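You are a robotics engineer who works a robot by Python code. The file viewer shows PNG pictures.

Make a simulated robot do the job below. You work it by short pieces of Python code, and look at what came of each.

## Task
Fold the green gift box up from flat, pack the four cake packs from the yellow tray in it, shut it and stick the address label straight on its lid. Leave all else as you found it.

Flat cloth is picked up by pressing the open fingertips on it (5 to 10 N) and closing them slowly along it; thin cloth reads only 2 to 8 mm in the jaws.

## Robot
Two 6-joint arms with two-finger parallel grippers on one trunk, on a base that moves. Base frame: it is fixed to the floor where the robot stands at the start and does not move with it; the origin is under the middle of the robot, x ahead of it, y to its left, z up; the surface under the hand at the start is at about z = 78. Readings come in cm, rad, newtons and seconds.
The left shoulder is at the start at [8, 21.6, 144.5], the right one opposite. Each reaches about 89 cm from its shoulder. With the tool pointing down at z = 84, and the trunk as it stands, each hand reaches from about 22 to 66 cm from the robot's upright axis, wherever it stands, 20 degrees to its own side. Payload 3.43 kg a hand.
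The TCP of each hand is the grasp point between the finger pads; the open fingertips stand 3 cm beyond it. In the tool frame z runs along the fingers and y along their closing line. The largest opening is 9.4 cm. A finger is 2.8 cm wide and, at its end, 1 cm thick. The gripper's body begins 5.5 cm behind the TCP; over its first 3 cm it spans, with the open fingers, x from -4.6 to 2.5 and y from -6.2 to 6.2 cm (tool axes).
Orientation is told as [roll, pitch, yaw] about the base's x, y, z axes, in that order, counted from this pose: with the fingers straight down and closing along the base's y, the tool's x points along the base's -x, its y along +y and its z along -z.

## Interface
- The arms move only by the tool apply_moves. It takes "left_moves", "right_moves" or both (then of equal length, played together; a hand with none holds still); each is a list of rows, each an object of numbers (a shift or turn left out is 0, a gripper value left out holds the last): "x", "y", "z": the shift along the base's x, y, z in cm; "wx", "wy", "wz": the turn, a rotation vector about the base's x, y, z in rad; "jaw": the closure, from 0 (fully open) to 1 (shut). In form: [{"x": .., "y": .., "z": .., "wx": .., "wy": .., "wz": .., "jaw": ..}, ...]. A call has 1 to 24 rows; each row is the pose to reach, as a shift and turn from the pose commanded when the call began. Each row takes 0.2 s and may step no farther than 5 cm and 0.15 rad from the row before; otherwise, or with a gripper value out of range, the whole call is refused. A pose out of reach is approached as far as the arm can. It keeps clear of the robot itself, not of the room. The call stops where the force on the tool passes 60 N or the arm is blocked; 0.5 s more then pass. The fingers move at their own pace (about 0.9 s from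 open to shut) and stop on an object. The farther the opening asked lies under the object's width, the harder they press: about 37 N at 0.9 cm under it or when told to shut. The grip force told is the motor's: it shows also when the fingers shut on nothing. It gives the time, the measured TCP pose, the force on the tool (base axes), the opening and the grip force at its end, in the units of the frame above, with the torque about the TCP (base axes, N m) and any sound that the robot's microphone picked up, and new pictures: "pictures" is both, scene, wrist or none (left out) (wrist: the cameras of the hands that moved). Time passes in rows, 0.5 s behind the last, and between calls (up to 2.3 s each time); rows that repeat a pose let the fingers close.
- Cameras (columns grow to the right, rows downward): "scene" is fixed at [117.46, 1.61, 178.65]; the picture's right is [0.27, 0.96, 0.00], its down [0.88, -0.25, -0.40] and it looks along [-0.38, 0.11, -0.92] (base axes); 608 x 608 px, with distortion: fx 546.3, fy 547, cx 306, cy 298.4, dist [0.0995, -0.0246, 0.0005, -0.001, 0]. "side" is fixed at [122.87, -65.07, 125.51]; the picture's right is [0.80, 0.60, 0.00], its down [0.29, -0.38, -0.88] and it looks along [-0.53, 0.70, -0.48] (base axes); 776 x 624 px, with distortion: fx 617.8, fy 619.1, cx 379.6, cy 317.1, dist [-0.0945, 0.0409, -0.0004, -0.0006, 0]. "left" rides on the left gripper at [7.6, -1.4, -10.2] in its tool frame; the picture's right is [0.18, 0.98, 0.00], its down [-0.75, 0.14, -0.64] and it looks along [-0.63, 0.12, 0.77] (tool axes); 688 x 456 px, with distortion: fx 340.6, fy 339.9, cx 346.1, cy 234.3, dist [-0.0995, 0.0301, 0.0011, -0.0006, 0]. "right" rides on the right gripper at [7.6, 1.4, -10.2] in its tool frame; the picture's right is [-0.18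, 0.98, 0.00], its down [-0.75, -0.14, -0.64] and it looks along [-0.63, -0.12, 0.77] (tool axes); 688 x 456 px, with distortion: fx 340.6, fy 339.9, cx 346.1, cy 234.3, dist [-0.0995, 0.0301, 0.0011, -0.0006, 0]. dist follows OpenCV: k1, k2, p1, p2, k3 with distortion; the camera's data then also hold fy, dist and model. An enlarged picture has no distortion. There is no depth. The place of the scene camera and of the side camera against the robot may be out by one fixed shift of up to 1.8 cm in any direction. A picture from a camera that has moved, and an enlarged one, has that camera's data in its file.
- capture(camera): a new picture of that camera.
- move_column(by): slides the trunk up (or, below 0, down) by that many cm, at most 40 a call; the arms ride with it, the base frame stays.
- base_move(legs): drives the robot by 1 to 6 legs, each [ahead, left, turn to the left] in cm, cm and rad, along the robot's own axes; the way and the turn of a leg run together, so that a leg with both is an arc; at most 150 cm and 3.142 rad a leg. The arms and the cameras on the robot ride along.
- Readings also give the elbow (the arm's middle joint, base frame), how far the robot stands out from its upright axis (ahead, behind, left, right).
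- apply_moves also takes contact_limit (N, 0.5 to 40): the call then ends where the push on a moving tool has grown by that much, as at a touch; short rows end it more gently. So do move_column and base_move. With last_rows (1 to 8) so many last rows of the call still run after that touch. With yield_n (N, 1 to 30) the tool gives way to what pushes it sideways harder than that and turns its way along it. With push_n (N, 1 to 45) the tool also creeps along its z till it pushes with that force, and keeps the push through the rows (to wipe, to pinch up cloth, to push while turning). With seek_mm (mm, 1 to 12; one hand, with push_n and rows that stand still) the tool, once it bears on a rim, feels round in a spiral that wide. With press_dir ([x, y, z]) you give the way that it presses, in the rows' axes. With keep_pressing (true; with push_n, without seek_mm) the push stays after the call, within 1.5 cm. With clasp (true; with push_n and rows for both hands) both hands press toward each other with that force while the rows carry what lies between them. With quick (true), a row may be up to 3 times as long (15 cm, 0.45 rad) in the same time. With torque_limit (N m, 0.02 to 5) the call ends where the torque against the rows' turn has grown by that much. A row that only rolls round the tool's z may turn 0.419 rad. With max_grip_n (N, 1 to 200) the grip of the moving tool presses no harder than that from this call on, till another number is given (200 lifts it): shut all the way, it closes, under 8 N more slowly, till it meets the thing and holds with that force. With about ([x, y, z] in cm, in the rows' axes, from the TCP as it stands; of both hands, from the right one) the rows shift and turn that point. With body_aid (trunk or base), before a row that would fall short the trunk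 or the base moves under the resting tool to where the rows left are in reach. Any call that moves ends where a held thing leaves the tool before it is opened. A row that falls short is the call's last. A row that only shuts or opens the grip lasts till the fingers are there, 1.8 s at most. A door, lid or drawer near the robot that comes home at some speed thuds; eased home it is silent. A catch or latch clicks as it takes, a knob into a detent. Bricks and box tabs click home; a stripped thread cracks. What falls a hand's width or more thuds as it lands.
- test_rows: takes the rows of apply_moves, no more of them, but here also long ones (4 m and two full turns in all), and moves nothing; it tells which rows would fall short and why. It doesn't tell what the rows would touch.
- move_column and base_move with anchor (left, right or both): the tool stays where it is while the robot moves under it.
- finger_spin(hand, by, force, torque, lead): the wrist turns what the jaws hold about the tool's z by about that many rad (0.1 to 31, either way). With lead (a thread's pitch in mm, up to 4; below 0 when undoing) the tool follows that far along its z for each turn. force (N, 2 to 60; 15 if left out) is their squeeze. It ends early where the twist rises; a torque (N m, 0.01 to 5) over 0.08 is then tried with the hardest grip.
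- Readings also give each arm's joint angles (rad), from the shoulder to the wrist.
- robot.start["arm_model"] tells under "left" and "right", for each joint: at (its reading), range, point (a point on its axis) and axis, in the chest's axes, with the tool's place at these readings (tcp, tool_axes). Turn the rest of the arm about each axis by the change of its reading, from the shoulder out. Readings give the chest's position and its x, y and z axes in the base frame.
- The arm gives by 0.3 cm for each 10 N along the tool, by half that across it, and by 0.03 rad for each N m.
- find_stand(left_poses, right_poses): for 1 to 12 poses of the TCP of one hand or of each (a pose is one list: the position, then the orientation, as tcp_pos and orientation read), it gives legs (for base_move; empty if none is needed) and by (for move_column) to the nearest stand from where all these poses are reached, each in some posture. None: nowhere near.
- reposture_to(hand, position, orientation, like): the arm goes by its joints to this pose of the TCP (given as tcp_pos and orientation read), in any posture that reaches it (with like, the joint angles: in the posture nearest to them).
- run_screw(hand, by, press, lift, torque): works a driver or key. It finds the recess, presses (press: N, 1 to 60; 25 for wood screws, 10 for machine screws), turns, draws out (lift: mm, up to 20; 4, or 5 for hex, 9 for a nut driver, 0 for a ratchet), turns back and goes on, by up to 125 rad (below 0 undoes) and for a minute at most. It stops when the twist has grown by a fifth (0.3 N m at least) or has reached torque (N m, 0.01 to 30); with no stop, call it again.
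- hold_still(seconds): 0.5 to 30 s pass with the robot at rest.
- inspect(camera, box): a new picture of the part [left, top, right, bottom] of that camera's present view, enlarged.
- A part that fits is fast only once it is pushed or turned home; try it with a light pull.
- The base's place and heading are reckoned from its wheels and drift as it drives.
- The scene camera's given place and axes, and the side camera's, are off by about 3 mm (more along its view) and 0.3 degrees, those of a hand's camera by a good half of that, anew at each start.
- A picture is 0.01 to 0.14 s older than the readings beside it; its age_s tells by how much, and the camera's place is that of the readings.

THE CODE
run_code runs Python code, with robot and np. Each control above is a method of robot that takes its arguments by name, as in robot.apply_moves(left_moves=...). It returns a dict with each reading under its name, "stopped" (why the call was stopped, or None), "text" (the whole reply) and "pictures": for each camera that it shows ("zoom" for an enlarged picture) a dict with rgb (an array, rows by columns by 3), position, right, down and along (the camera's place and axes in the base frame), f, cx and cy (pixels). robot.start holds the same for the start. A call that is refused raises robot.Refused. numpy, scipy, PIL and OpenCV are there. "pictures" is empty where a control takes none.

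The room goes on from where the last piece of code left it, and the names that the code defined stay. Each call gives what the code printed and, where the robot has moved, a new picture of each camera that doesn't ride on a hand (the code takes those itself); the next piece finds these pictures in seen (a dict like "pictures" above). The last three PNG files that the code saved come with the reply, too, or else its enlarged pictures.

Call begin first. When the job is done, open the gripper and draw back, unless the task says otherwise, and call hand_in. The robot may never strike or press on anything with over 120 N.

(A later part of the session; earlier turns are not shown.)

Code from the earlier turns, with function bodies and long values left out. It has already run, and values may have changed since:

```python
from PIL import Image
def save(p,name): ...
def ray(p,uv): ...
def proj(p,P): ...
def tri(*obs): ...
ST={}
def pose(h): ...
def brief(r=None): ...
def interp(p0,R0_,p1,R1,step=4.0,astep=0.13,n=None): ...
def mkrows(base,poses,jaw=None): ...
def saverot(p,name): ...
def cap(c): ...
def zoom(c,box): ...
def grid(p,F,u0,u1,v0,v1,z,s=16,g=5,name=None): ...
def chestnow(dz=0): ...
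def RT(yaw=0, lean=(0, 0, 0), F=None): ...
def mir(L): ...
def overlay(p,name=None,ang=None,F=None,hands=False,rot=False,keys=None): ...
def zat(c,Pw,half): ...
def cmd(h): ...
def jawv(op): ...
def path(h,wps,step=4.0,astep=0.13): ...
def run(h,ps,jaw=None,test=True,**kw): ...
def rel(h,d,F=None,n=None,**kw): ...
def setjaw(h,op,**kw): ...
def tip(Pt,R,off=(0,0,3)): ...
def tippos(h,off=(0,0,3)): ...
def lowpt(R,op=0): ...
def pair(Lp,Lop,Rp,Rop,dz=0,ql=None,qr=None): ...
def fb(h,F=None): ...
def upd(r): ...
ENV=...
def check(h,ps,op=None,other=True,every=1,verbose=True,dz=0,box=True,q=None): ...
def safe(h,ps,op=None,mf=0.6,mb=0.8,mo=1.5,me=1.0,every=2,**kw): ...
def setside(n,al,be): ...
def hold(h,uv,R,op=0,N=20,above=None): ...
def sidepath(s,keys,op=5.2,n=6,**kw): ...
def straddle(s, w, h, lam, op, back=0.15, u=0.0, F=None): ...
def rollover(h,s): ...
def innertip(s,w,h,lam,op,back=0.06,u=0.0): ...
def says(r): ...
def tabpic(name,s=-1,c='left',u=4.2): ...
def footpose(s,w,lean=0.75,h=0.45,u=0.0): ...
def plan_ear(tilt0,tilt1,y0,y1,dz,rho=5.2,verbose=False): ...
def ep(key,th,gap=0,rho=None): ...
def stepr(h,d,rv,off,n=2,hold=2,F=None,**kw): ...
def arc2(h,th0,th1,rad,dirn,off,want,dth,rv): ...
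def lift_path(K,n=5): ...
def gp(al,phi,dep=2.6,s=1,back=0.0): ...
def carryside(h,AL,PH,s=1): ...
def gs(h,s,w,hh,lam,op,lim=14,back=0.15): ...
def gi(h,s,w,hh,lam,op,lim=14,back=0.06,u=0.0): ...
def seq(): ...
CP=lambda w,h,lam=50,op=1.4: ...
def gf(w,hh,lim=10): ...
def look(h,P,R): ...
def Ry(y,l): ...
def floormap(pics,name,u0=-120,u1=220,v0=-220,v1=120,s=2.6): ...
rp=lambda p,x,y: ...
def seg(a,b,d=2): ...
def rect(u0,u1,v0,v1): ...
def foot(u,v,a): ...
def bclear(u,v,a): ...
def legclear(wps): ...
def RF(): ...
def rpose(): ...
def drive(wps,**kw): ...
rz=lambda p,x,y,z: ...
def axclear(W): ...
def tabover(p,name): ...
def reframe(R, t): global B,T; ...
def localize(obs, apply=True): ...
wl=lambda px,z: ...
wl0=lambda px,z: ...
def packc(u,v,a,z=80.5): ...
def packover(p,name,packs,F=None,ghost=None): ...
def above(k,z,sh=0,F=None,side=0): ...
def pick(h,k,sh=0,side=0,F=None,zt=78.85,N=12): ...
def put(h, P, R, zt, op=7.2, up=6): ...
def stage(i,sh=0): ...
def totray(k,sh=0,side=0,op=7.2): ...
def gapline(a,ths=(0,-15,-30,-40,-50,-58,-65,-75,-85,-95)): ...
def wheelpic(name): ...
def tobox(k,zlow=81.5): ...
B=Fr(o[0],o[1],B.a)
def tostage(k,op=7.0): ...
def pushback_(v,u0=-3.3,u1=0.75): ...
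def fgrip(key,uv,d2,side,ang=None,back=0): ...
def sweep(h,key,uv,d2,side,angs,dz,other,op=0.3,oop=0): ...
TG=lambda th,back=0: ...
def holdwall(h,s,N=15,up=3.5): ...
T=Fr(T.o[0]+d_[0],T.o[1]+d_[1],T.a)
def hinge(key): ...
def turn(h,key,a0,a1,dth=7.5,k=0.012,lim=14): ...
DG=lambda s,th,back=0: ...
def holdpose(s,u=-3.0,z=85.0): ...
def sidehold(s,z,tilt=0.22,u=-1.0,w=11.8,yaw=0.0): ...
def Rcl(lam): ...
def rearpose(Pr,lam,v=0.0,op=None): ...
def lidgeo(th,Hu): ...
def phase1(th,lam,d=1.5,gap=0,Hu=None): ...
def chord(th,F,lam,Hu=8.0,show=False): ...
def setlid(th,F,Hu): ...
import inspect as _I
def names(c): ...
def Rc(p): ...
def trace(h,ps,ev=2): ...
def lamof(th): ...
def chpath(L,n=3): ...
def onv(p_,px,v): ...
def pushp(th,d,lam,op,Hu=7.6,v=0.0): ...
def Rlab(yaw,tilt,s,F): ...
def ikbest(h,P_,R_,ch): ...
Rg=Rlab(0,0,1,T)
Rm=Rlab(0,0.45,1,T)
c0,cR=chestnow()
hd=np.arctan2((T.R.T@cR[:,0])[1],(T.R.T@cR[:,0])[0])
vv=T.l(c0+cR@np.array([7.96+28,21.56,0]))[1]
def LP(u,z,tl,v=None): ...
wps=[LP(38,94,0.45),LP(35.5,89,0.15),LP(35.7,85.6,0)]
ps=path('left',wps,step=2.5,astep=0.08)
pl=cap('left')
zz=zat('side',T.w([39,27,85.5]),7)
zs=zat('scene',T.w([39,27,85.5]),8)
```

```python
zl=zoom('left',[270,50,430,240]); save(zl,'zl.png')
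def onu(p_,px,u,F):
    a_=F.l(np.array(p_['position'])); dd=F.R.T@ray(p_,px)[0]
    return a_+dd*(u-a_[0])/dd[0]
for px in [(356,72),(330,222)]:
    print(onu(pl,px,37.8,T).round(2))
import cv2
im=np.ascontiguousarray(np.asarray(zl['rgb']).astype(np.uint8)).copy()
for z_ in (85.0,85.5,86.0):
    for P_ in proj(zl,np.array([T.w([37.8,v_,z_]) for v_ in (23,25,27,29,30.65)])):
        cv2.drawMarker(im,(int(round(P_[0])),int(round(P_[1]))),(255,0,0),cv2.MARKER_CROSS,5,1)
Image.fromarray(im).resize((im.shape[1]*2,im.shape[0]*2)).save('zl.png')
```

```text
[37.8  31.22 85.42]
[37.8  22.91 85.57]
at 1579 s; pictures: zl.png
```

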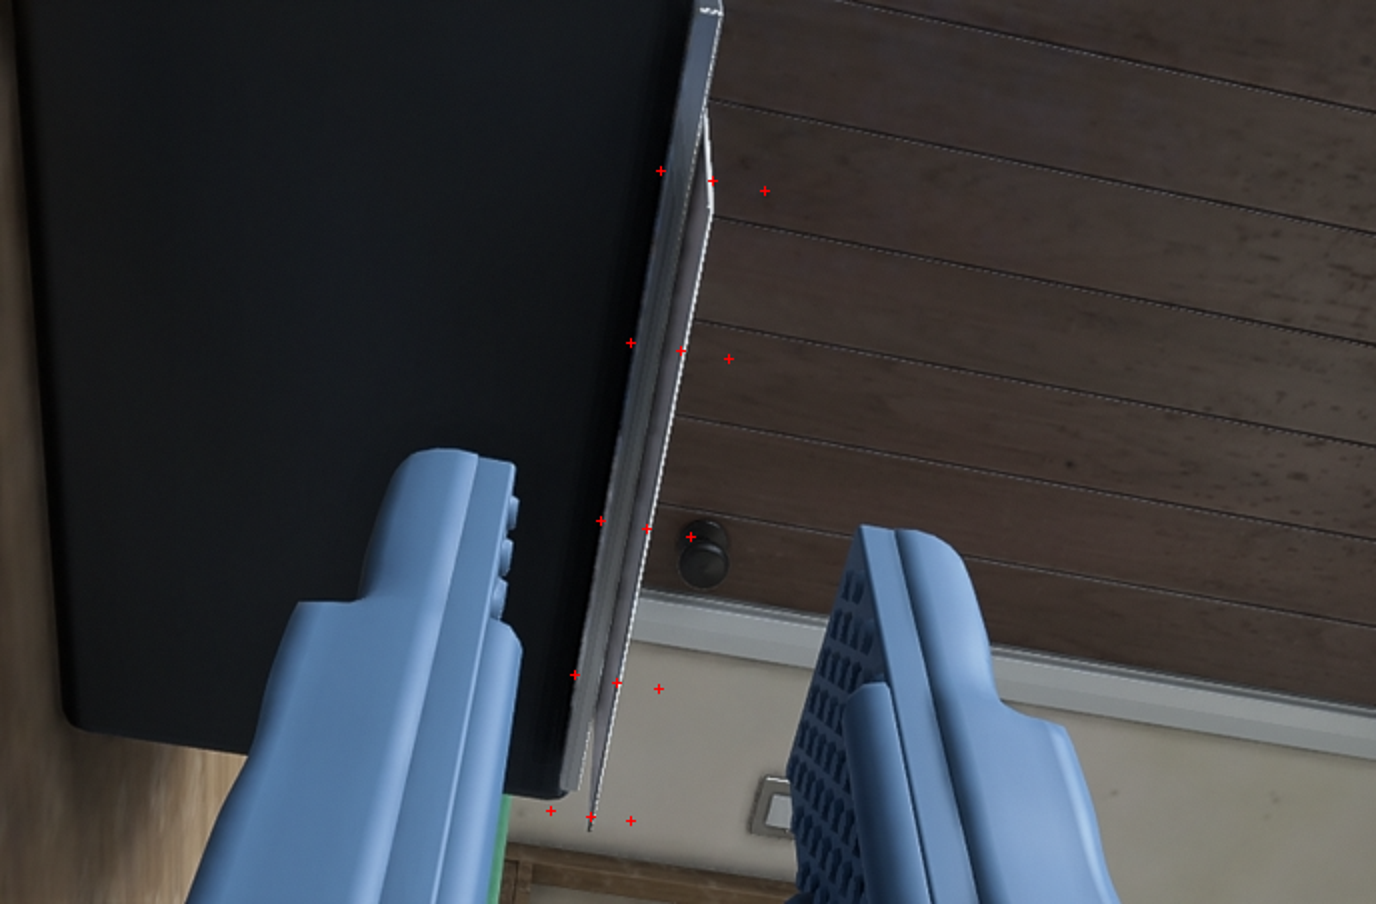

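```python
setjaw('left',2.0)
ps=path('left',[LP(36.2,85.58,0,26.6)],step=1)+[LP(u_,85.58,0,26.6) for u_ in (37.2,38.2,39.0,39.55)]
r=run('left',ps,contact_limit=3)
print(r['stopped'],T.l(tippos('left')),fb('left',T))
zl=zoom('left',[270,50,430,240]); save(zl,'zl0.png')
if not r['stopped']:
    r=upd(robot.apply_moves(left_moves=[dict(jaw=1.0)]*3,max_grip_n=20))
    print(r['stopped'],T.l(tippos('left')),fb('left',T),ST['left_opening'],ST['left_grip_force'],says(r))
    zl=zoom('left',[270,50,430,240]); save(zl,'zl.png')
    zz=zat('side',T.w([42,27,85.5]),8); save(zz,'z.png')
```

```text
None [39.67 26.64 85.68] [1.27 0.3  0.3 ]
None [39.67 26.74 85.64] [-0.04 -0.11 -0.04] 0.01 13.2 []
at 1584 s; pictures: scene, side, zl0.png, zl.png, z.png
```

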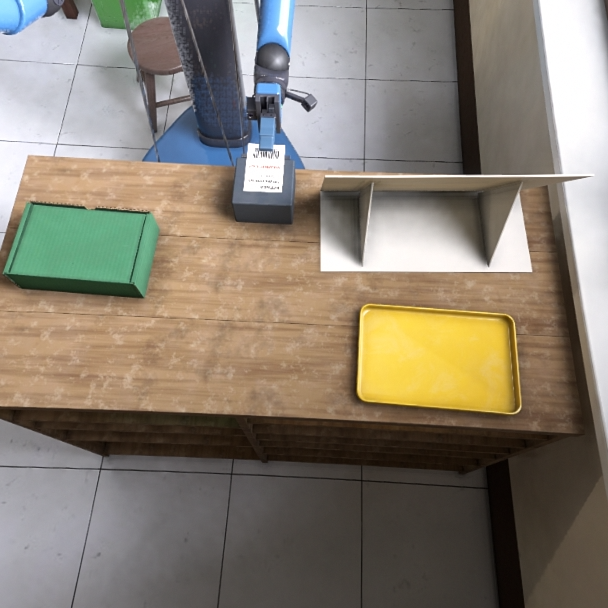

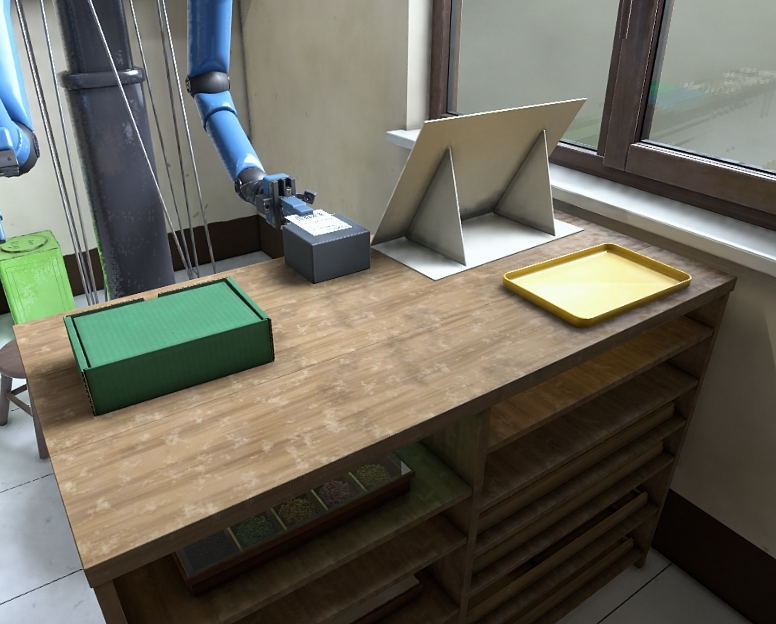

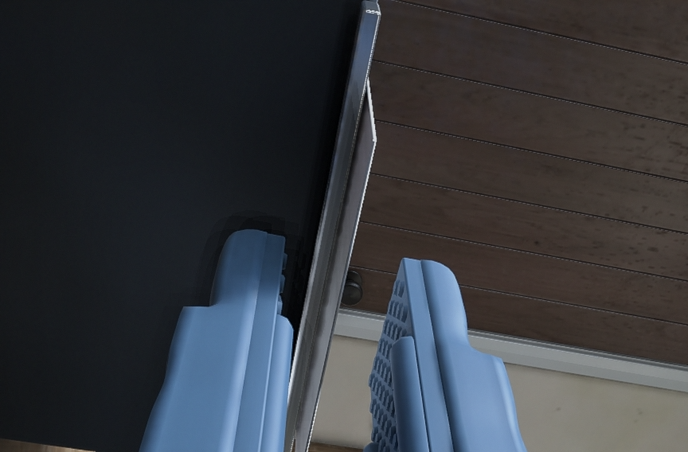

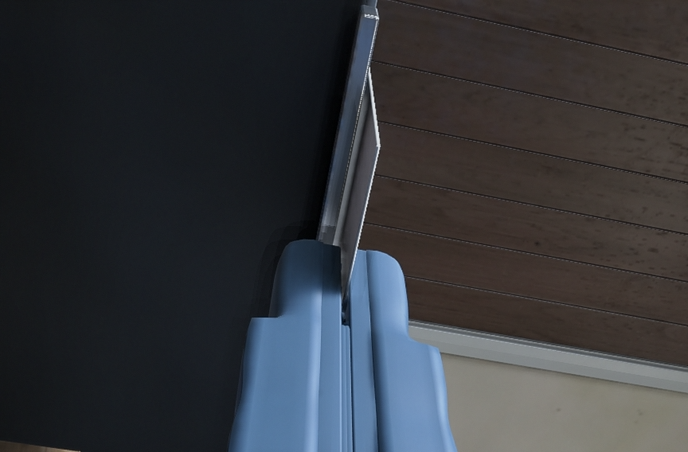

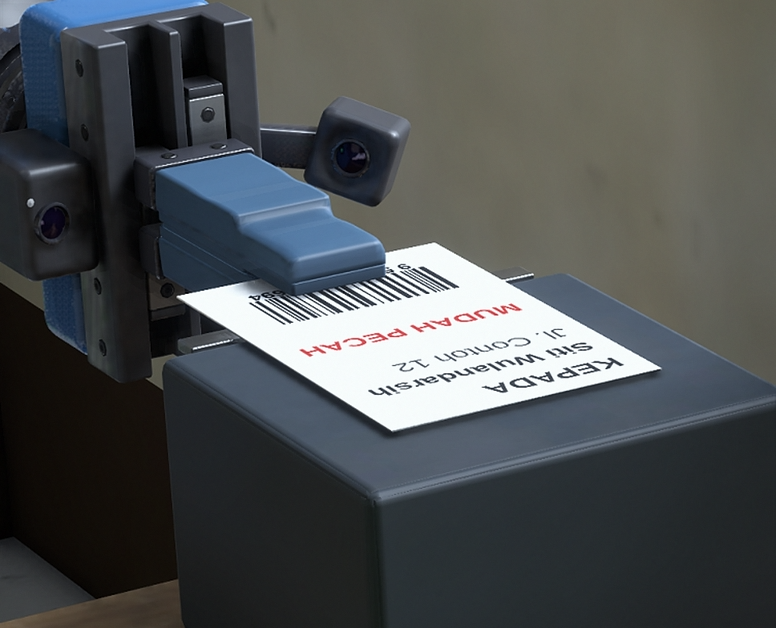

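```python
r=upd(robot.apply_moves(left_moves=[dict(jaw=1.0)]*3,max_grip_n=35))
print(ST['left_opening'],ST['left_grip_force'])
r=rel('left',(0,0,1.5),n=5,contact_limit=4)
print(r['stopped'],T.l(tippos('left')),fb('left',T),ST['left_opening'],ST['left_grip_force'],says(r))
pl=cap('left'); save(pl,'l.png')
zz=zat('side',T.w([42,27,86.5]),8); save(zz,'z.png')
zs=zat('scene',T.w([42,27,86.5]),9); save(zs,'zs.png')
```

```text
0.01 13.2
None [39.56 26.67 87.23] [-0.36 -0.26 -0.4 ] 0.01 12.4 []
at 1586 s; pictures: scene, side, l.png, z.png, zs.png
```

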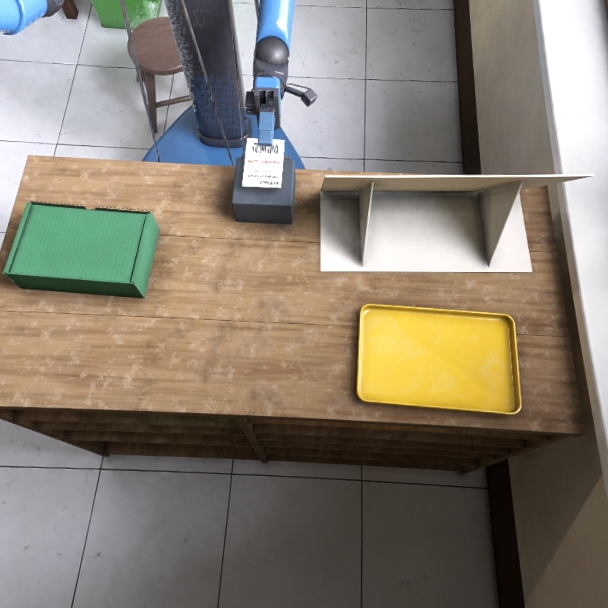

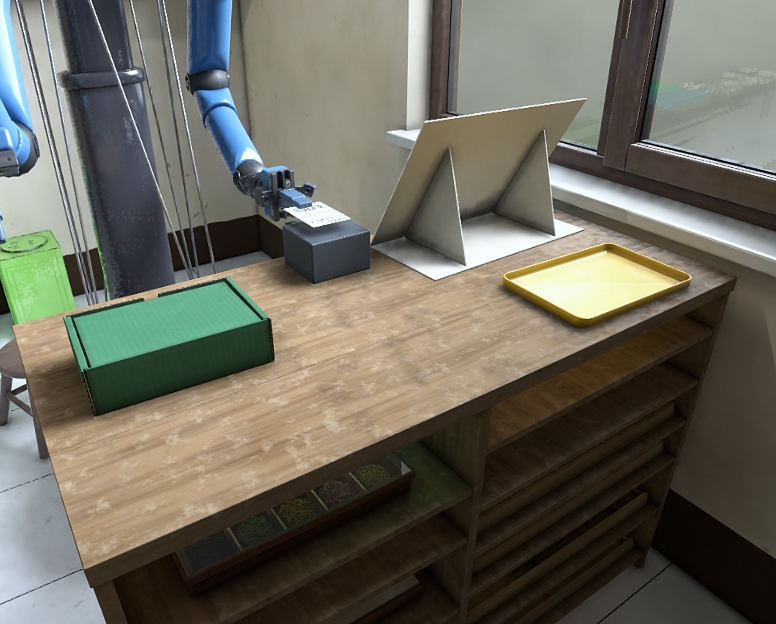

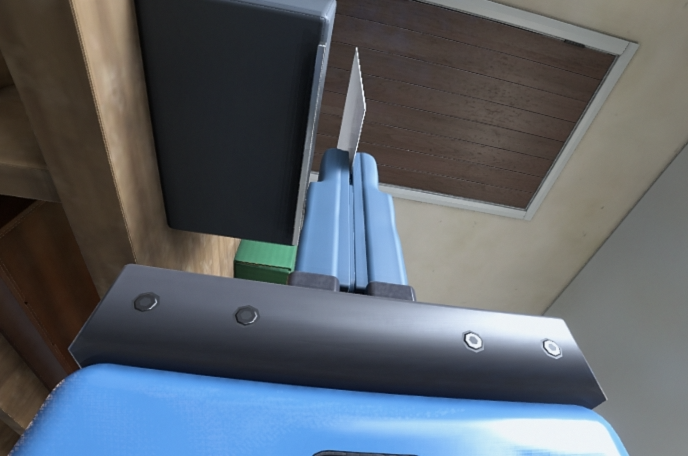

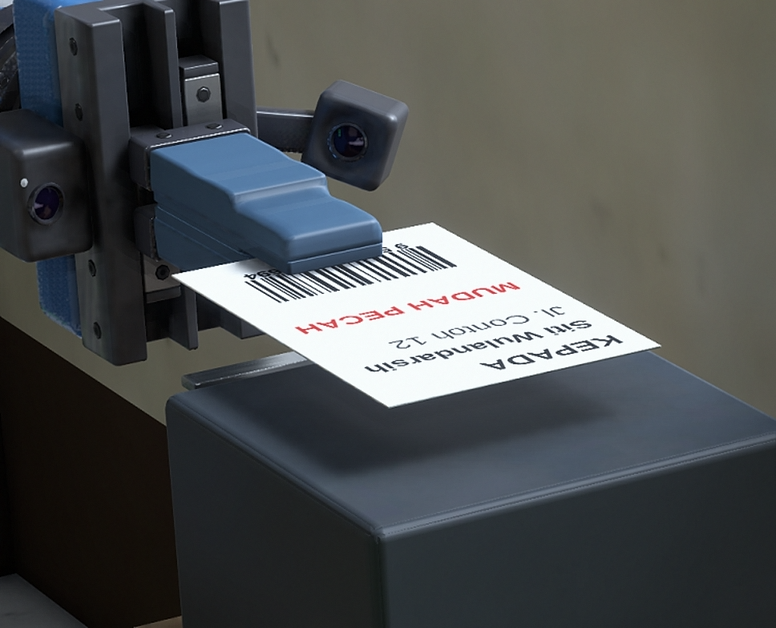

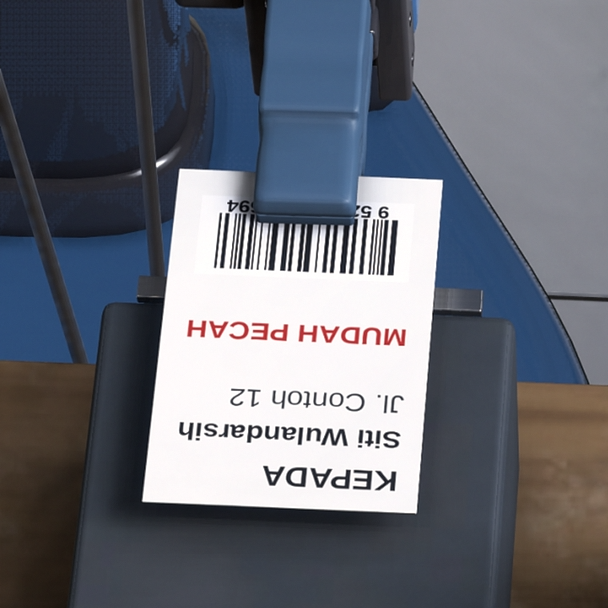

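```python
ca=[(179,168),(443,180),(416,513),(142,501)]; cb=[(171,274),(437,223),(662,346),(388,407)]
Pt,Rt=pose('left')
LT=[]
for a_,b_ in zip(ca,cb):
    P_,e_=tri((zs,a_),(zz,b_)); LT.append(Rt.T@(P_-Pt)); print(T.l(P_).round(2),round(e_,2),LT[-1].round(2))
LT=np.array(LT)
def putp(al,lift=0,v=-1.9,uf=5.8,zf=84.83,yaw=0):
    R_=Rlab(yaw,al,1,B); far=np.array([0,0,12.6])
    return (B.w([uf,v,zf+lift])-R_@far,R_)
wps=[LP(40,91,0.15,26.9),LP(44,95,0.4),LP(50,96,0.4),(tip(T.w([55,10,95]),Rlab(-0.03,0.3,1,T)),Rlab(-0.03,0.3,1,T)),putp(0.2,4.0),putp(0.135,1.5)]
ps=path('left',wps,step=2.5,astep=0.08)
trace('left',ps,2)
check('left',ps,op=0)
print(len(ps),robot.test_rows(left_moves=mkrows(cmd('left'),[ps[i] for i in np.linspace(0,len(ps)-1,20).round().astype(int)]))['text'])
for ln in [(0,-0.2,0),(0.3,-0.2,0),(0.5,-0.15,0)]:
    R_=RT(0,ln,B); P_=tip(B.w([5,-2,85.2]),R_)
    print(ln,(B.R.T@R_[:,2]).round(2),pair(putp(0.135),0,(P_,R_),0,ql=[-0.9,0,0,1.5,-1.3,-0.9,-0.16]))
```

```text
[37.7  22.99 87.18] 0.04 [-3.65 -0.06  1.08]
[37.83 30.66 87.15] 0.01 [ 4.01 -0.06  1.33]
[49.24 30.5  87.11] 0.06 [ 3.69 -0.09 12.72]
[49.16 22.89 87.14] 0.06 [-3.91 -0.1  12.55]
1 [-26.4  32.4  91.4] [ 0.99  0.06 -0.15] [-0.04 -0.69  0.    2.04  0.43  0.08 -1.99] 0.0
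3 [-24.3  32.7  93.8] [ 0.96  0.06 -0.27] [-0.02 -0.65  0.    2.18 -0.06 -0.23 -1.5 ] 0.0
5 [-22.2  33.   96.2] [ 0.92  0.05 -0.39] [-0.   -0.57  0.    2.29 -0.   -0.55 -1.57] 0.0
7 [-18.2  33.2  96.8] [ 0.92  0.05 -0.39] [-0.   -0.45  0.    2.25 -0.01 -0.63 -1.56] 0.0
9 [-15.5  31.1  97. ] [ 0.92  0.05 -0.38] [-0.1  -0.37  0.    2.19 -0.14 -0.65 -1.42] 0.0
11 [-14.1  26.9  96.7] [ 0.93  0.04 -0.35] [-0.27 -0.32  0.    2.13 -0.39 -0.65 -1.16] 0.0
13 [-12.6  22.7  96.4] [ 0.94  0.03 -0.33] [-0.41 -0.26  0.    2.06 -0.59 -0.68 -0.95] 0.0
15 [-11.2  18.5  96. ] [ 0.95  0.02 -0.31] [-0.53 -0.18  0.    1.97 -0.75 -0.72 -0.79] 0.0
17 [-10.   14.1  95.3] [ 0.96  0.02 -0.28] [-0.63 -0.1   0.    1.85 -0.9  -0.75 -0.64] 0.0
19 [-9.   9.5 94.2] [ 0.97  0.01 -0.26] [-0.72 -0.01  0.    1.71 -1.04 -0.78 -0.48] 0.0
21 [-8.  5. 93.] [ 0.97  0.01 -0.24] [-0.8   0.09  0.    1.54 -1.18 -0.8  -0.32] 0.0
23 [-7.   0.4 91.9] [ 0.98  0.   -0.21] [-0.87  0.2   0.    1.35 -1.3  -0.82 -0.17] 0.0
25 [-6.6 -1.9 89.7] [ 0.99 -0.   -0.17] [-0.9   0.28  0.    1.14 -1.48 -0.83  0.06] 0.0
left n=27 ik 0.0 | other (8.4, 'body', 'body', 24) | env (2.3, 'fingers', 'printer', 0) | box (4.8, 'body', 'front', 26) | fingers (1.6, 'f', 'lid', 26) | q [-0.9   0.3   0.    1.03 -1.61 -0.83  0.2 ]
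27 left hand would fall short: row 3, 4, 5, 6, 7, 8 (row 3: the arm can't take that pose from this posture; short by 2.6 cm and 0.105 rad; another posture of the arm reaches the last pose; with body_aid the robot looks for a place from which the rows are in reach)
(0, -0.2, 0) [ 0.2  -0.   -0.98] err 0.00 0.00 clear (4.8, 'body', 'cam') ql [-0.9   0.32  0.    0.95 -1.66 -0.84  0.29] qr [-0.12  0.59  0.    1.12 -0.04 -1.51  0.18] lowL {'body': 82.0, 'cam': 84.3, 'wrist': 84.2, 'fore': 85.2}
(0.3, -0.2, 0) [ 0.2   0.29 -0.94] err 0.00 0.00 clear (4.7, 'body', 'cam') ql [-0.9   0.32  0.    0.95 -1.66 -0.84  0.29] qr [ 0.    0.56  0.    1.14  0.29 -1.48  0.06] lowL {'body': 82.0, 'cam': 84.3, 'wrist': 84.2, 'fore': 85.2}
(0.5, -0.15, 0) [ 0.14  0.48 -0.87] err 0.00 0.00 clear (5.4, 'body', 'cam') ql [-0.9   0.32  0.    0.95 -1.66 -0.84  0.29] qr [ 0.08  0.61  0.    1.01  0.5  -1.48 -0.03] lowL {'body': 82.0, 'cam': 84.3, 'wrist': 84.2, 'fore': 85.2}
at 1586 s; pictures: scene, side
```

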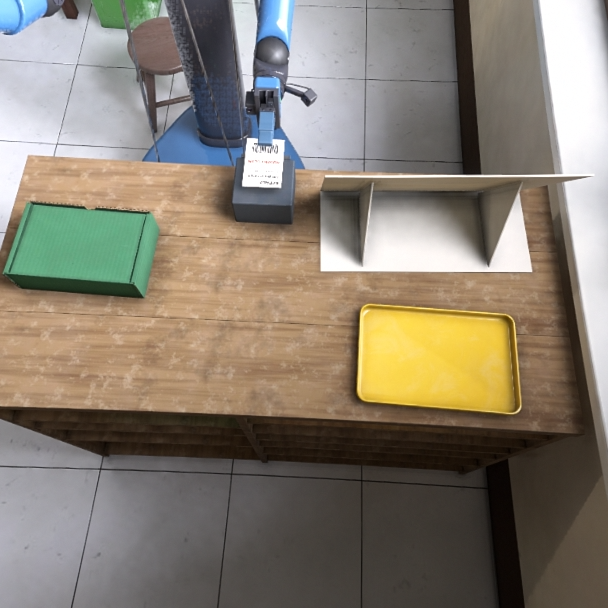

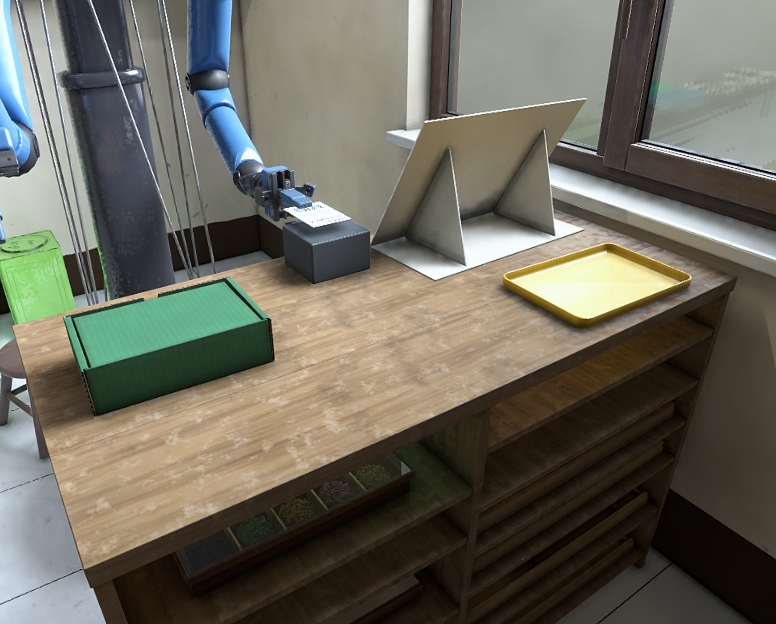

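```python
ps=path('left',[LP(39.6,88.3,0.0),LP(40,91,0.15),LP(44,95,0.4),LP(50,96,0.4)],step=1.8,astep=0.06)
trace('left',ps,2)
t_=robot.test_rows(left_moves=mkrows(cmd('left'),ps))['text']; print(len(ps),t_)
if 'every row' in t_:
    r=run('left',ps); brief(); print(ST['left_joint angles'],says(r))
```

```text
1 [-26.7  32.7  89.3] [ 1.    0.06 -0.05] [ 0.   -0.66  0.    1.89 -0.    0.3  -1.57] 0.0
3 [-26.4  32.8  91.4] [ 0.99  0.06 -0.15] [-0.   -0.69  0.    2.04  0.    0.08 -1.57] 0.0
5 [-24.7  32.8  93.3] [ 0.97  0.06 -0.25] [-0.   -0.66  0.    2.15 -0.01 -0.17 -1.56] 0.0
7 [-23.   32.9  95.2] [ 0.94  0.05 -0.34] [-0.   -0.61  0.    2.25 -0.01 -0.42 -1.57] 0.0
9 [-20.7  33.   96.4] [ 0.92  0.05 -0.39] [-0.   -0.53  0.    2.28 -0.01 -0.58 -1.57] 0.0
11 [-17.7  33.2  96.9] [ 0.92  0.05 -0.39] [-0.   -0.43  0.    2.24 -0.01 -0.64 -1.56] 0.0
13 every row is in reach
t=1589.3 stop=None
 left: p=[37.86, 14.28, 97.02] o=[1.176, -0.005, -1.721] F=[-1.1, 0.2, 0.1] M=[0.01, -0.01, -0.03] open=0.01 g=13.2
 right: p=[34.29, -36.51, 99.02] o=[-0.002, -0.457, -0.155] F=[0.1, 0.7, 0.2] M=[0.03, -0.02, -0.02] open=0.01 g=9.2
[0.0, -0.391, 0.0, 2.213, 0.009, -0.649, -1.574] []
at 1589 s; pictures: scene, side
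```

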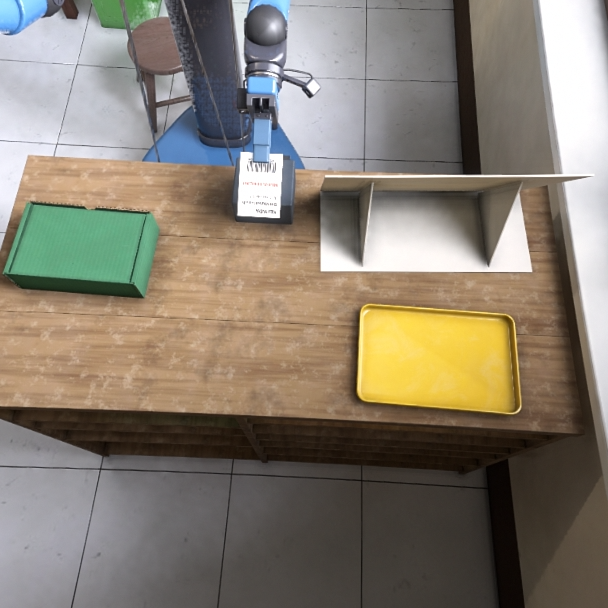

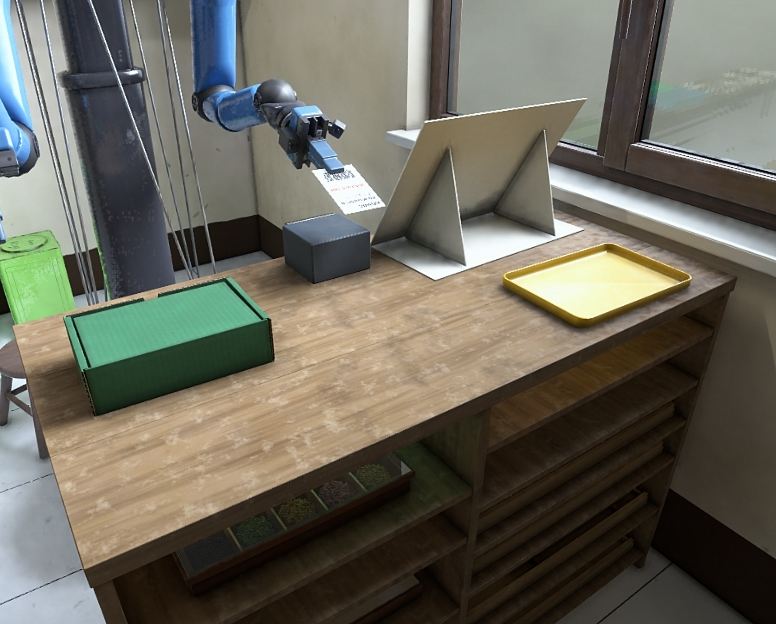

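```python
YW=np.radians(1.4)
wps=[(tip(T.w([55,10,95]),Rlab(-0.02,0.3,1,T)),Rlab(-0.02,0.3,1,T)),putp(0.2,4.0,yaw=YW),putp(0.14,1.5,yaw=YW)]
ps=path('left',wps,step=2.5,astep=0.08)
r=safe('left',ps,op=None)
brief(); print(says(r))
zs=zat('scene',B.w([0,0,85.5]),14); save(zs,'zs.png')
zz=zat('side',B.w([0,0,85.5]),14); save(zz,'z.png')
pl=cap('left'); save(pl,'l.png')
```

```text
left n=18 ik 0.0 | other (9.2, 'body', 'body', 16) | env (5.6, 'body', 'table', 17) | box (4.8, 'body', 'front', 17) | fingers (1.7, 'f', 'lid', 17) | q [-0.91  0.32  0.    1.01 -1.59 -0.87  0.2 ]
t=1593.3 stop=None
 left: p=[39.96, -22.47, 88.09] o=[1.429, 0.001, -1.748] F=[-0.5, 0.3, -0.2] M=[-0.02, 0.02, 0.0] open=0.01 g=12.5
 right: p=[34.35, -36.52, 98.99] o=[0.0, -0.454, -0.156] F=[-0.6, 0.8, 0.1] M=[-0.02, -0.01, 0.04] open=0.01 g=9.6
[]
at 1593 s; pictures: scene, side, zs.png, z.png, l.png
```

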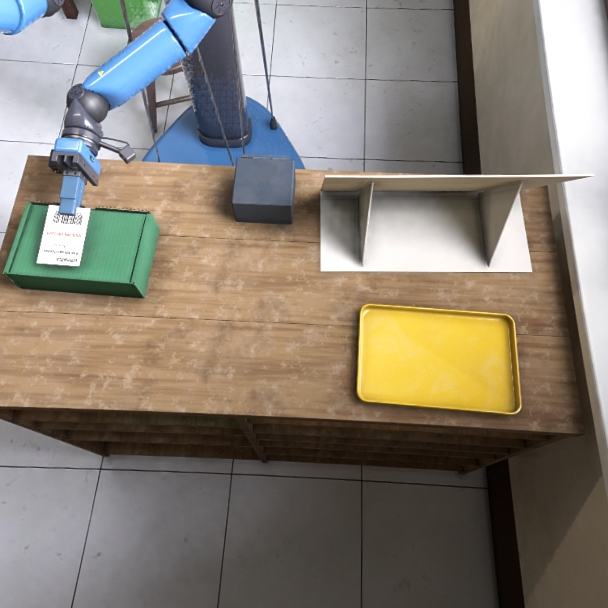

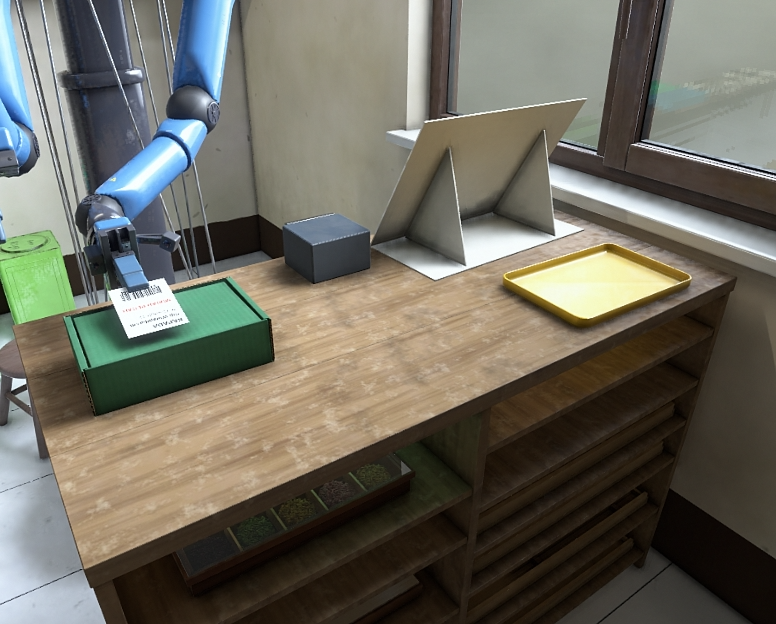

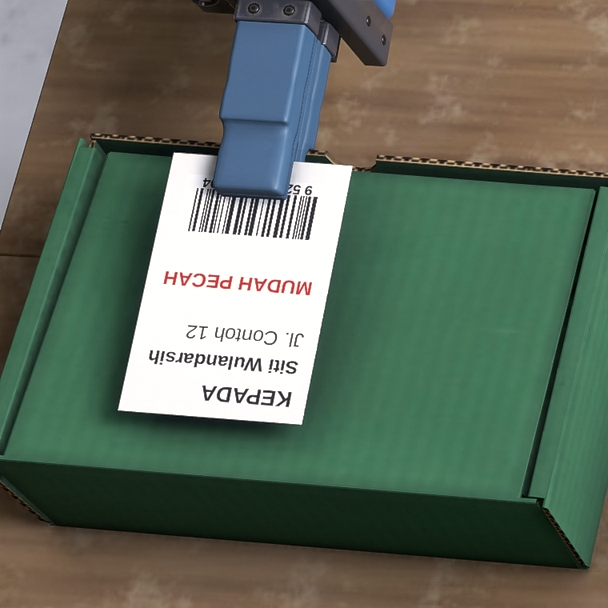

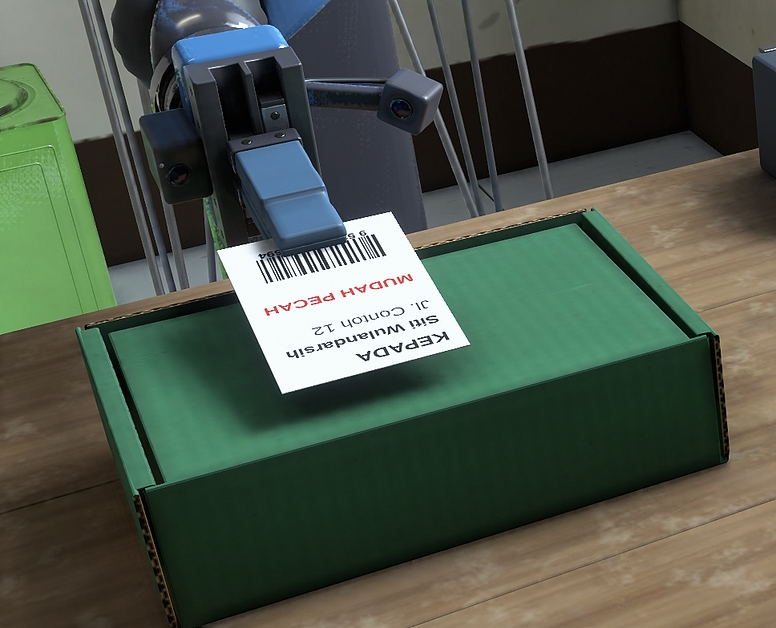

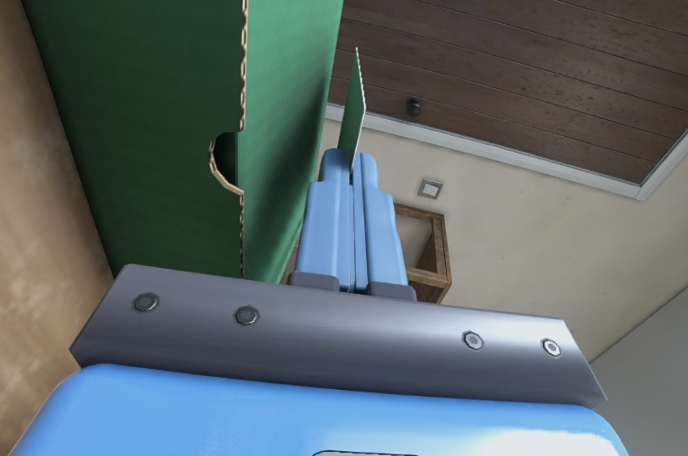

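```python
ca=[(173.5,152),(351.5,165.5),(302,424),(118,410),(109,153),(592,188),(522,497),(7,458)]
cb=[(217,250),(391,212),(470,344),(282,393),(108,333),(577,223),(690,338),(165,483)]
Q=[]
for a_,b_ in zip(ca,cb):
    P_,e_=tri((zs,a_),(zz,b_)); Q.append(B.l(P_)); print(Q[-1].round(2),round(e_,2))
Q=np.array(Q)
def yawof(q4):
    du=(q4[2]+q4[3]-q4[0]-q4[1]); dv=(q4[1]+q4[2]-q4[0]-q4[3])
    return np.degrees(np.arctan2(du[1],du[0])).round(2),np.degrees(np.arctan2(-dv[0],dv[1])).round(2)
print('label',yawof(Q[:4]),'lid',yawof(Q[4:]),Q[4:].mean(0))
print(B.l(tippos('left')),[B.l(pose('left')[0]+pose('left')[1]@x).round(2) for x in LT])
```

```text
[-5.65 -5.94 87.91] 0.02
[-5.7   1.63 87.86] 0.01
[ 5.58  1.71 86.22] 0.04
[ 5.65 -5.88 86.26] 0.01
[ -7.52 -10.9   84.3 ] 0.0
[-7.51 10.59 84.37] 0.1
[ 7.32 10.7  84.67] 0.08
[  7.45 -10.82  84.67] 0.08
label (np.float64(0.37), np.float64(0.44)) lid (np.float64(0.37), np.float64(0.15)) [-0.07 -0.11 84.5 ]
[-3.68 -2.16 87.67] [array([-5.48, -5.86, 87.87]), array([-5.45,  1.81, 87.84]), array([ 5.83,  1.8 , 86.21]), array([ 5.87, -5.81, 86.21])]
at 1593 s; pictures: none, as the robot has not moved
```

```python
Rp=RT(0,(0.12,-0.2,0),B)
print(lowpt(Rp) if True else '')
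def pinp(u,v,z):
    # near lower edge of the shut tip at (u,v,z)
    return (tip(B.w([u,v,z]),Rp,(1.15,0,3)),Rp)
Pa,Ra=cmd('right')
ps=path('right',[(B.w([4,-16,98]),Rp),pinp(4.1,-2.0,93),pinp(4.1,-2.0,89)],step=3)
r=safe('right',ps,op=0)
r=rel('left',(0,0,-1.25),n=5)
print(fb('left'),says(r))
pr=cap('right'); saverot(pr,'r.png')
zl=zoom('left',[250,20,450,220]); save(zl,'l.png')
zz=zat('side',B.w([2,-2,85.5]),8); save(zz,'z.png')
```

```text
(array([ 1.15, -1.  ,  3.  ]), np.float64(-3.265604536824934))
right n=12 ik 0.0 | other (6.2, 'cam', 'body', 11) | env (18.4, 'body', 'table', 11) | box (11.5, 'body', 'lid', 11) | fingers (4.0, 'f', 'lid', 11) | q [-0.07  0.59  0.    1.25  0.09 -1.62  0.14]
[-0.73  0.56  0.6 ] []
at 1597 s; pictures: scene, side, r.png, l.png, z.png
```

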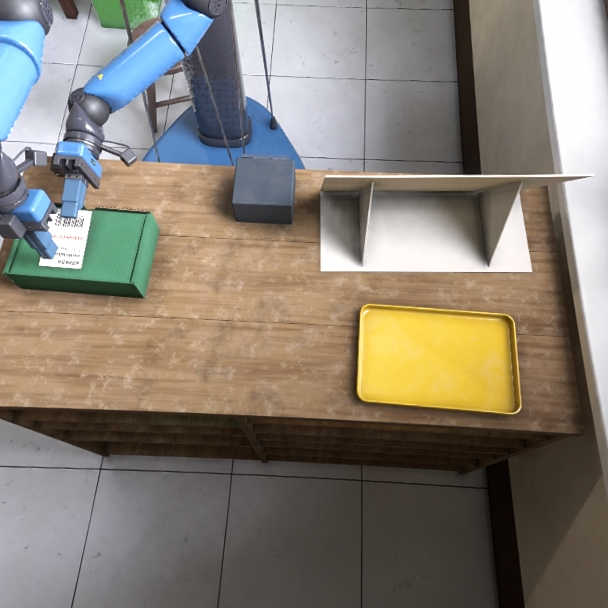

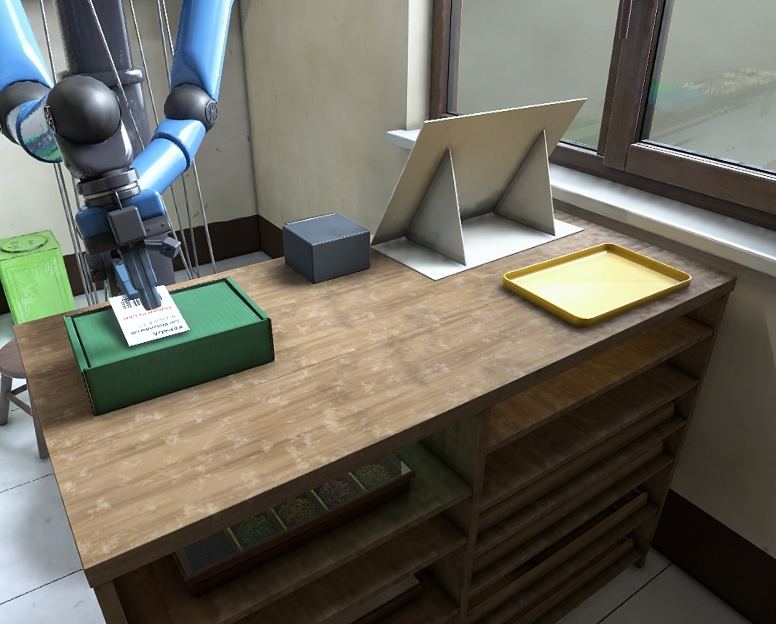

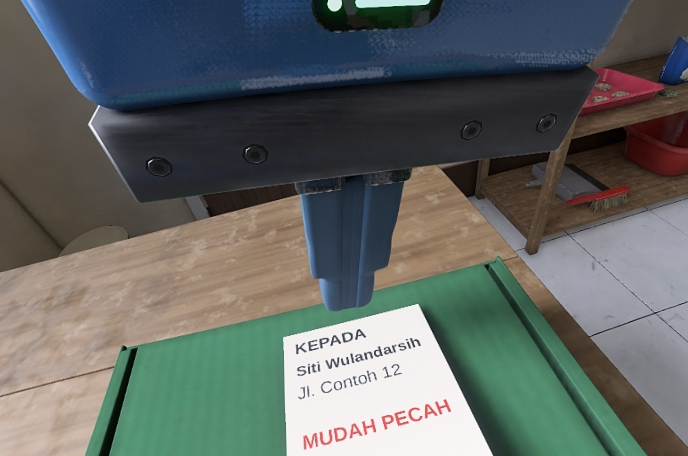

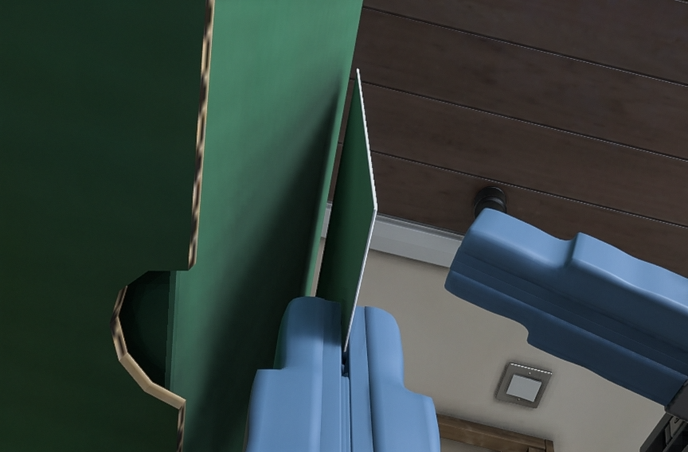

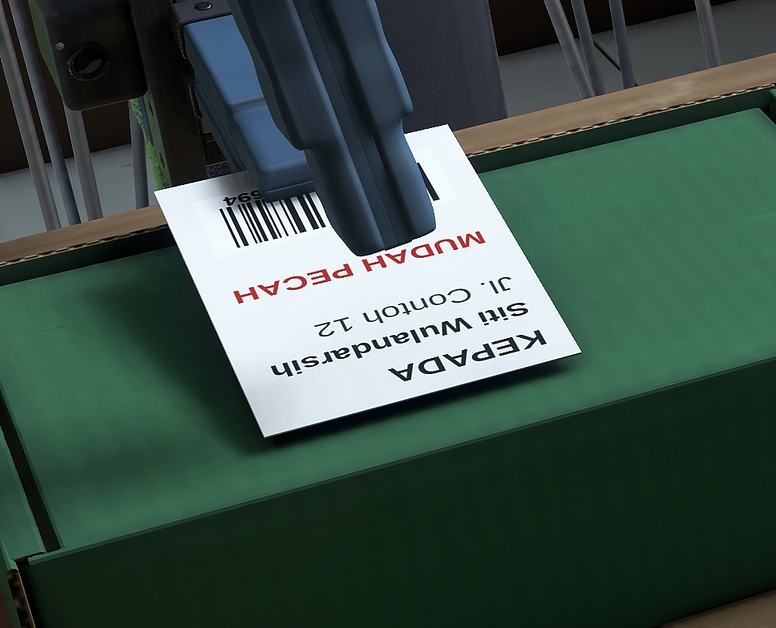

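```python
Pa,Ra=cmd('left')
far=np.array([0,0,12.63]); Pf=Pa+Ra@far
Rn=Rlab(YW,0.162,1,B); Pn=Pf+np.array([0,0,-0.28])-Rn@far
r=run('left',interp(Pa,Ra,Pn,Rn,n=4))
print('left',fb('left'),says(r),B.l(pose('left')[0]+pose('left')[1]@far))
zl=zoom('left',[250,20,450,220]); save(zl,'l0.png')
run('right',path('right',[pinp(4.1,-2.0,85.7)],step=1))
print('r',fb('right'))
r=rel('right',(0,0,-1.2),n=12,contact_limit=2.5)
print(r['stopped'],fb('right'),fb('left'),says(r),B.l(pose('right')[0]+pose('right')[1]@np.array([1.15,0,3])))
zl=zoom('left',[250,20,450,220]); save(zl,'l.png')
zz=zat('side',B.w([2,-2,85.5]),8); save(zz,'z.png')
```

```text
left [-0.28  0.35 -0.2 ] [] [ 5.79 -1.93 84.77]
r [-0.11 -0.43 -0.8 ]
stopped in row 9 (right hand): the force on the tool changed by as much as was asked; the commanded pose now lies on the row's line, as far along as the tool got [ 0.04 -0.2   0.8 ] [ 0.59  0.12 -0.3 ] ["stopped in row 9 (right hand): the force on the tool changed by as much as was asked; the commanded pose now lies on the row's line, as far along as the tool got"] [ 4.35 -1.97 85.17]
at 1602 s; pictures: scene, side, l0.png, l.png, z.png
```

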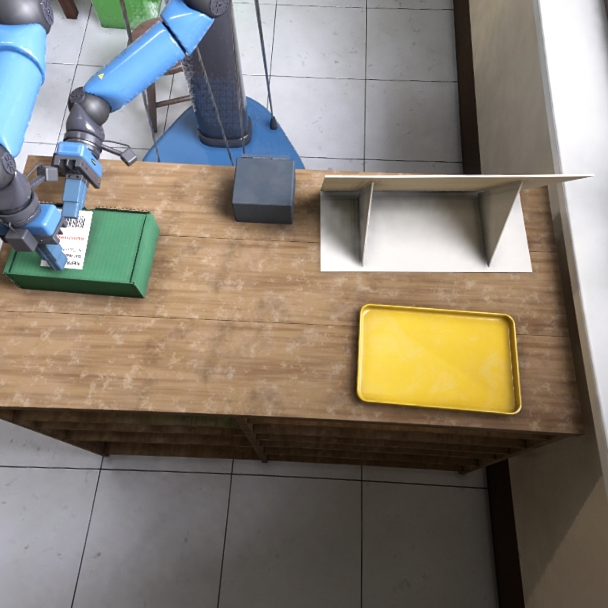

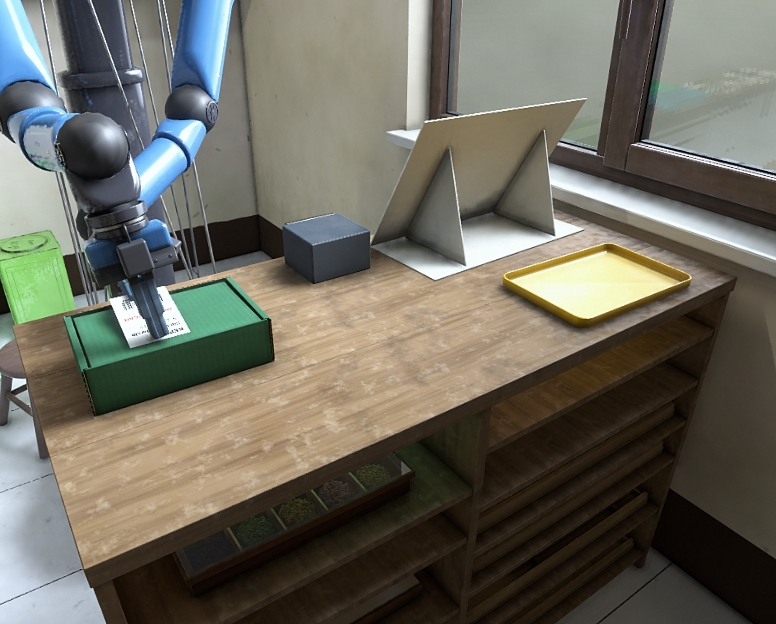

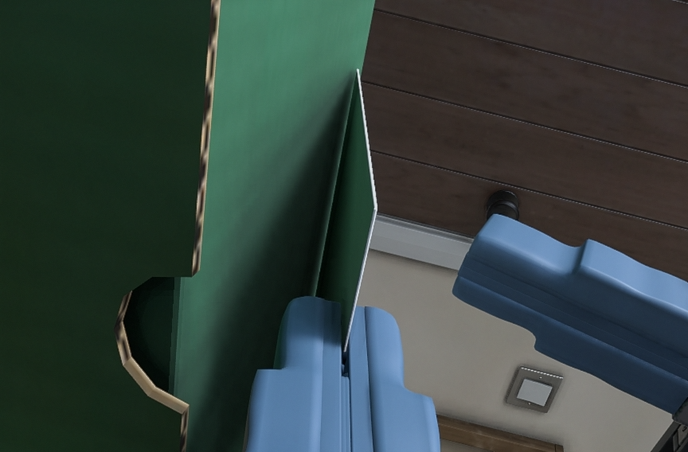

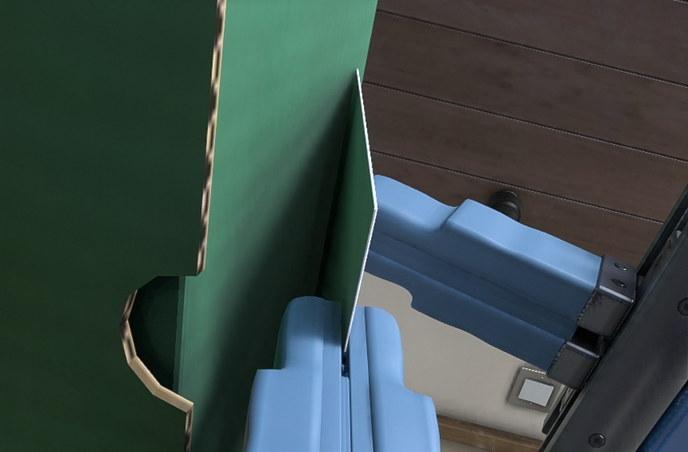

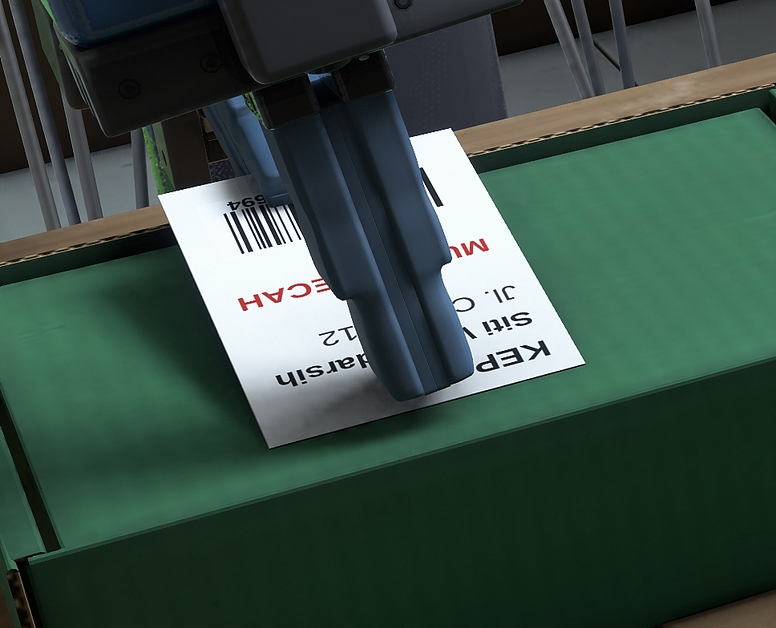

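```python
r=upd(robot.apply_moves(right_moves=[dict(z=0)]*6,push_n=3,press_dir=[0,0,-1],keep_pressing=True))
print(fb('right'),fb('left'),says(r))
r=upd(robot.apply_moves(left_moves=[dict(jaw=jawv(0.7))]*3))
print(ST['left_opening'],fb('right'),fb('left'),says(r))
zl=zoom('left',[250,20,450,220]); save(zl,'l0.png')
Pa,Ra=cmd('left')
r=run('left',[(Pa-Ra[:,2]*d_,Ra) for d_ in np.arange(0.3,4.3,0.3)],contact_limit=4)
print(r['stopped'],fb('right'),fb('left'),says(r))
zl=zoom('left',[250,20,450,220]); save(zl,'l.png')
zz=zat('side',B.w([0,-2,85]),10); save(zz,'z.png')
```

```text
[1.51 0.27 2.21] [-0.77 -0.26 -0.35] []
0.59 [0.44 0.19 3.06] [-0.23  0.19 -0.44] []
None [-0.22  0.06  3.1 ] [ 0.69 -0.37 -0.6 ] []
at 1608 s; pictures: scene, side, l0.png, l.png, z.png
```

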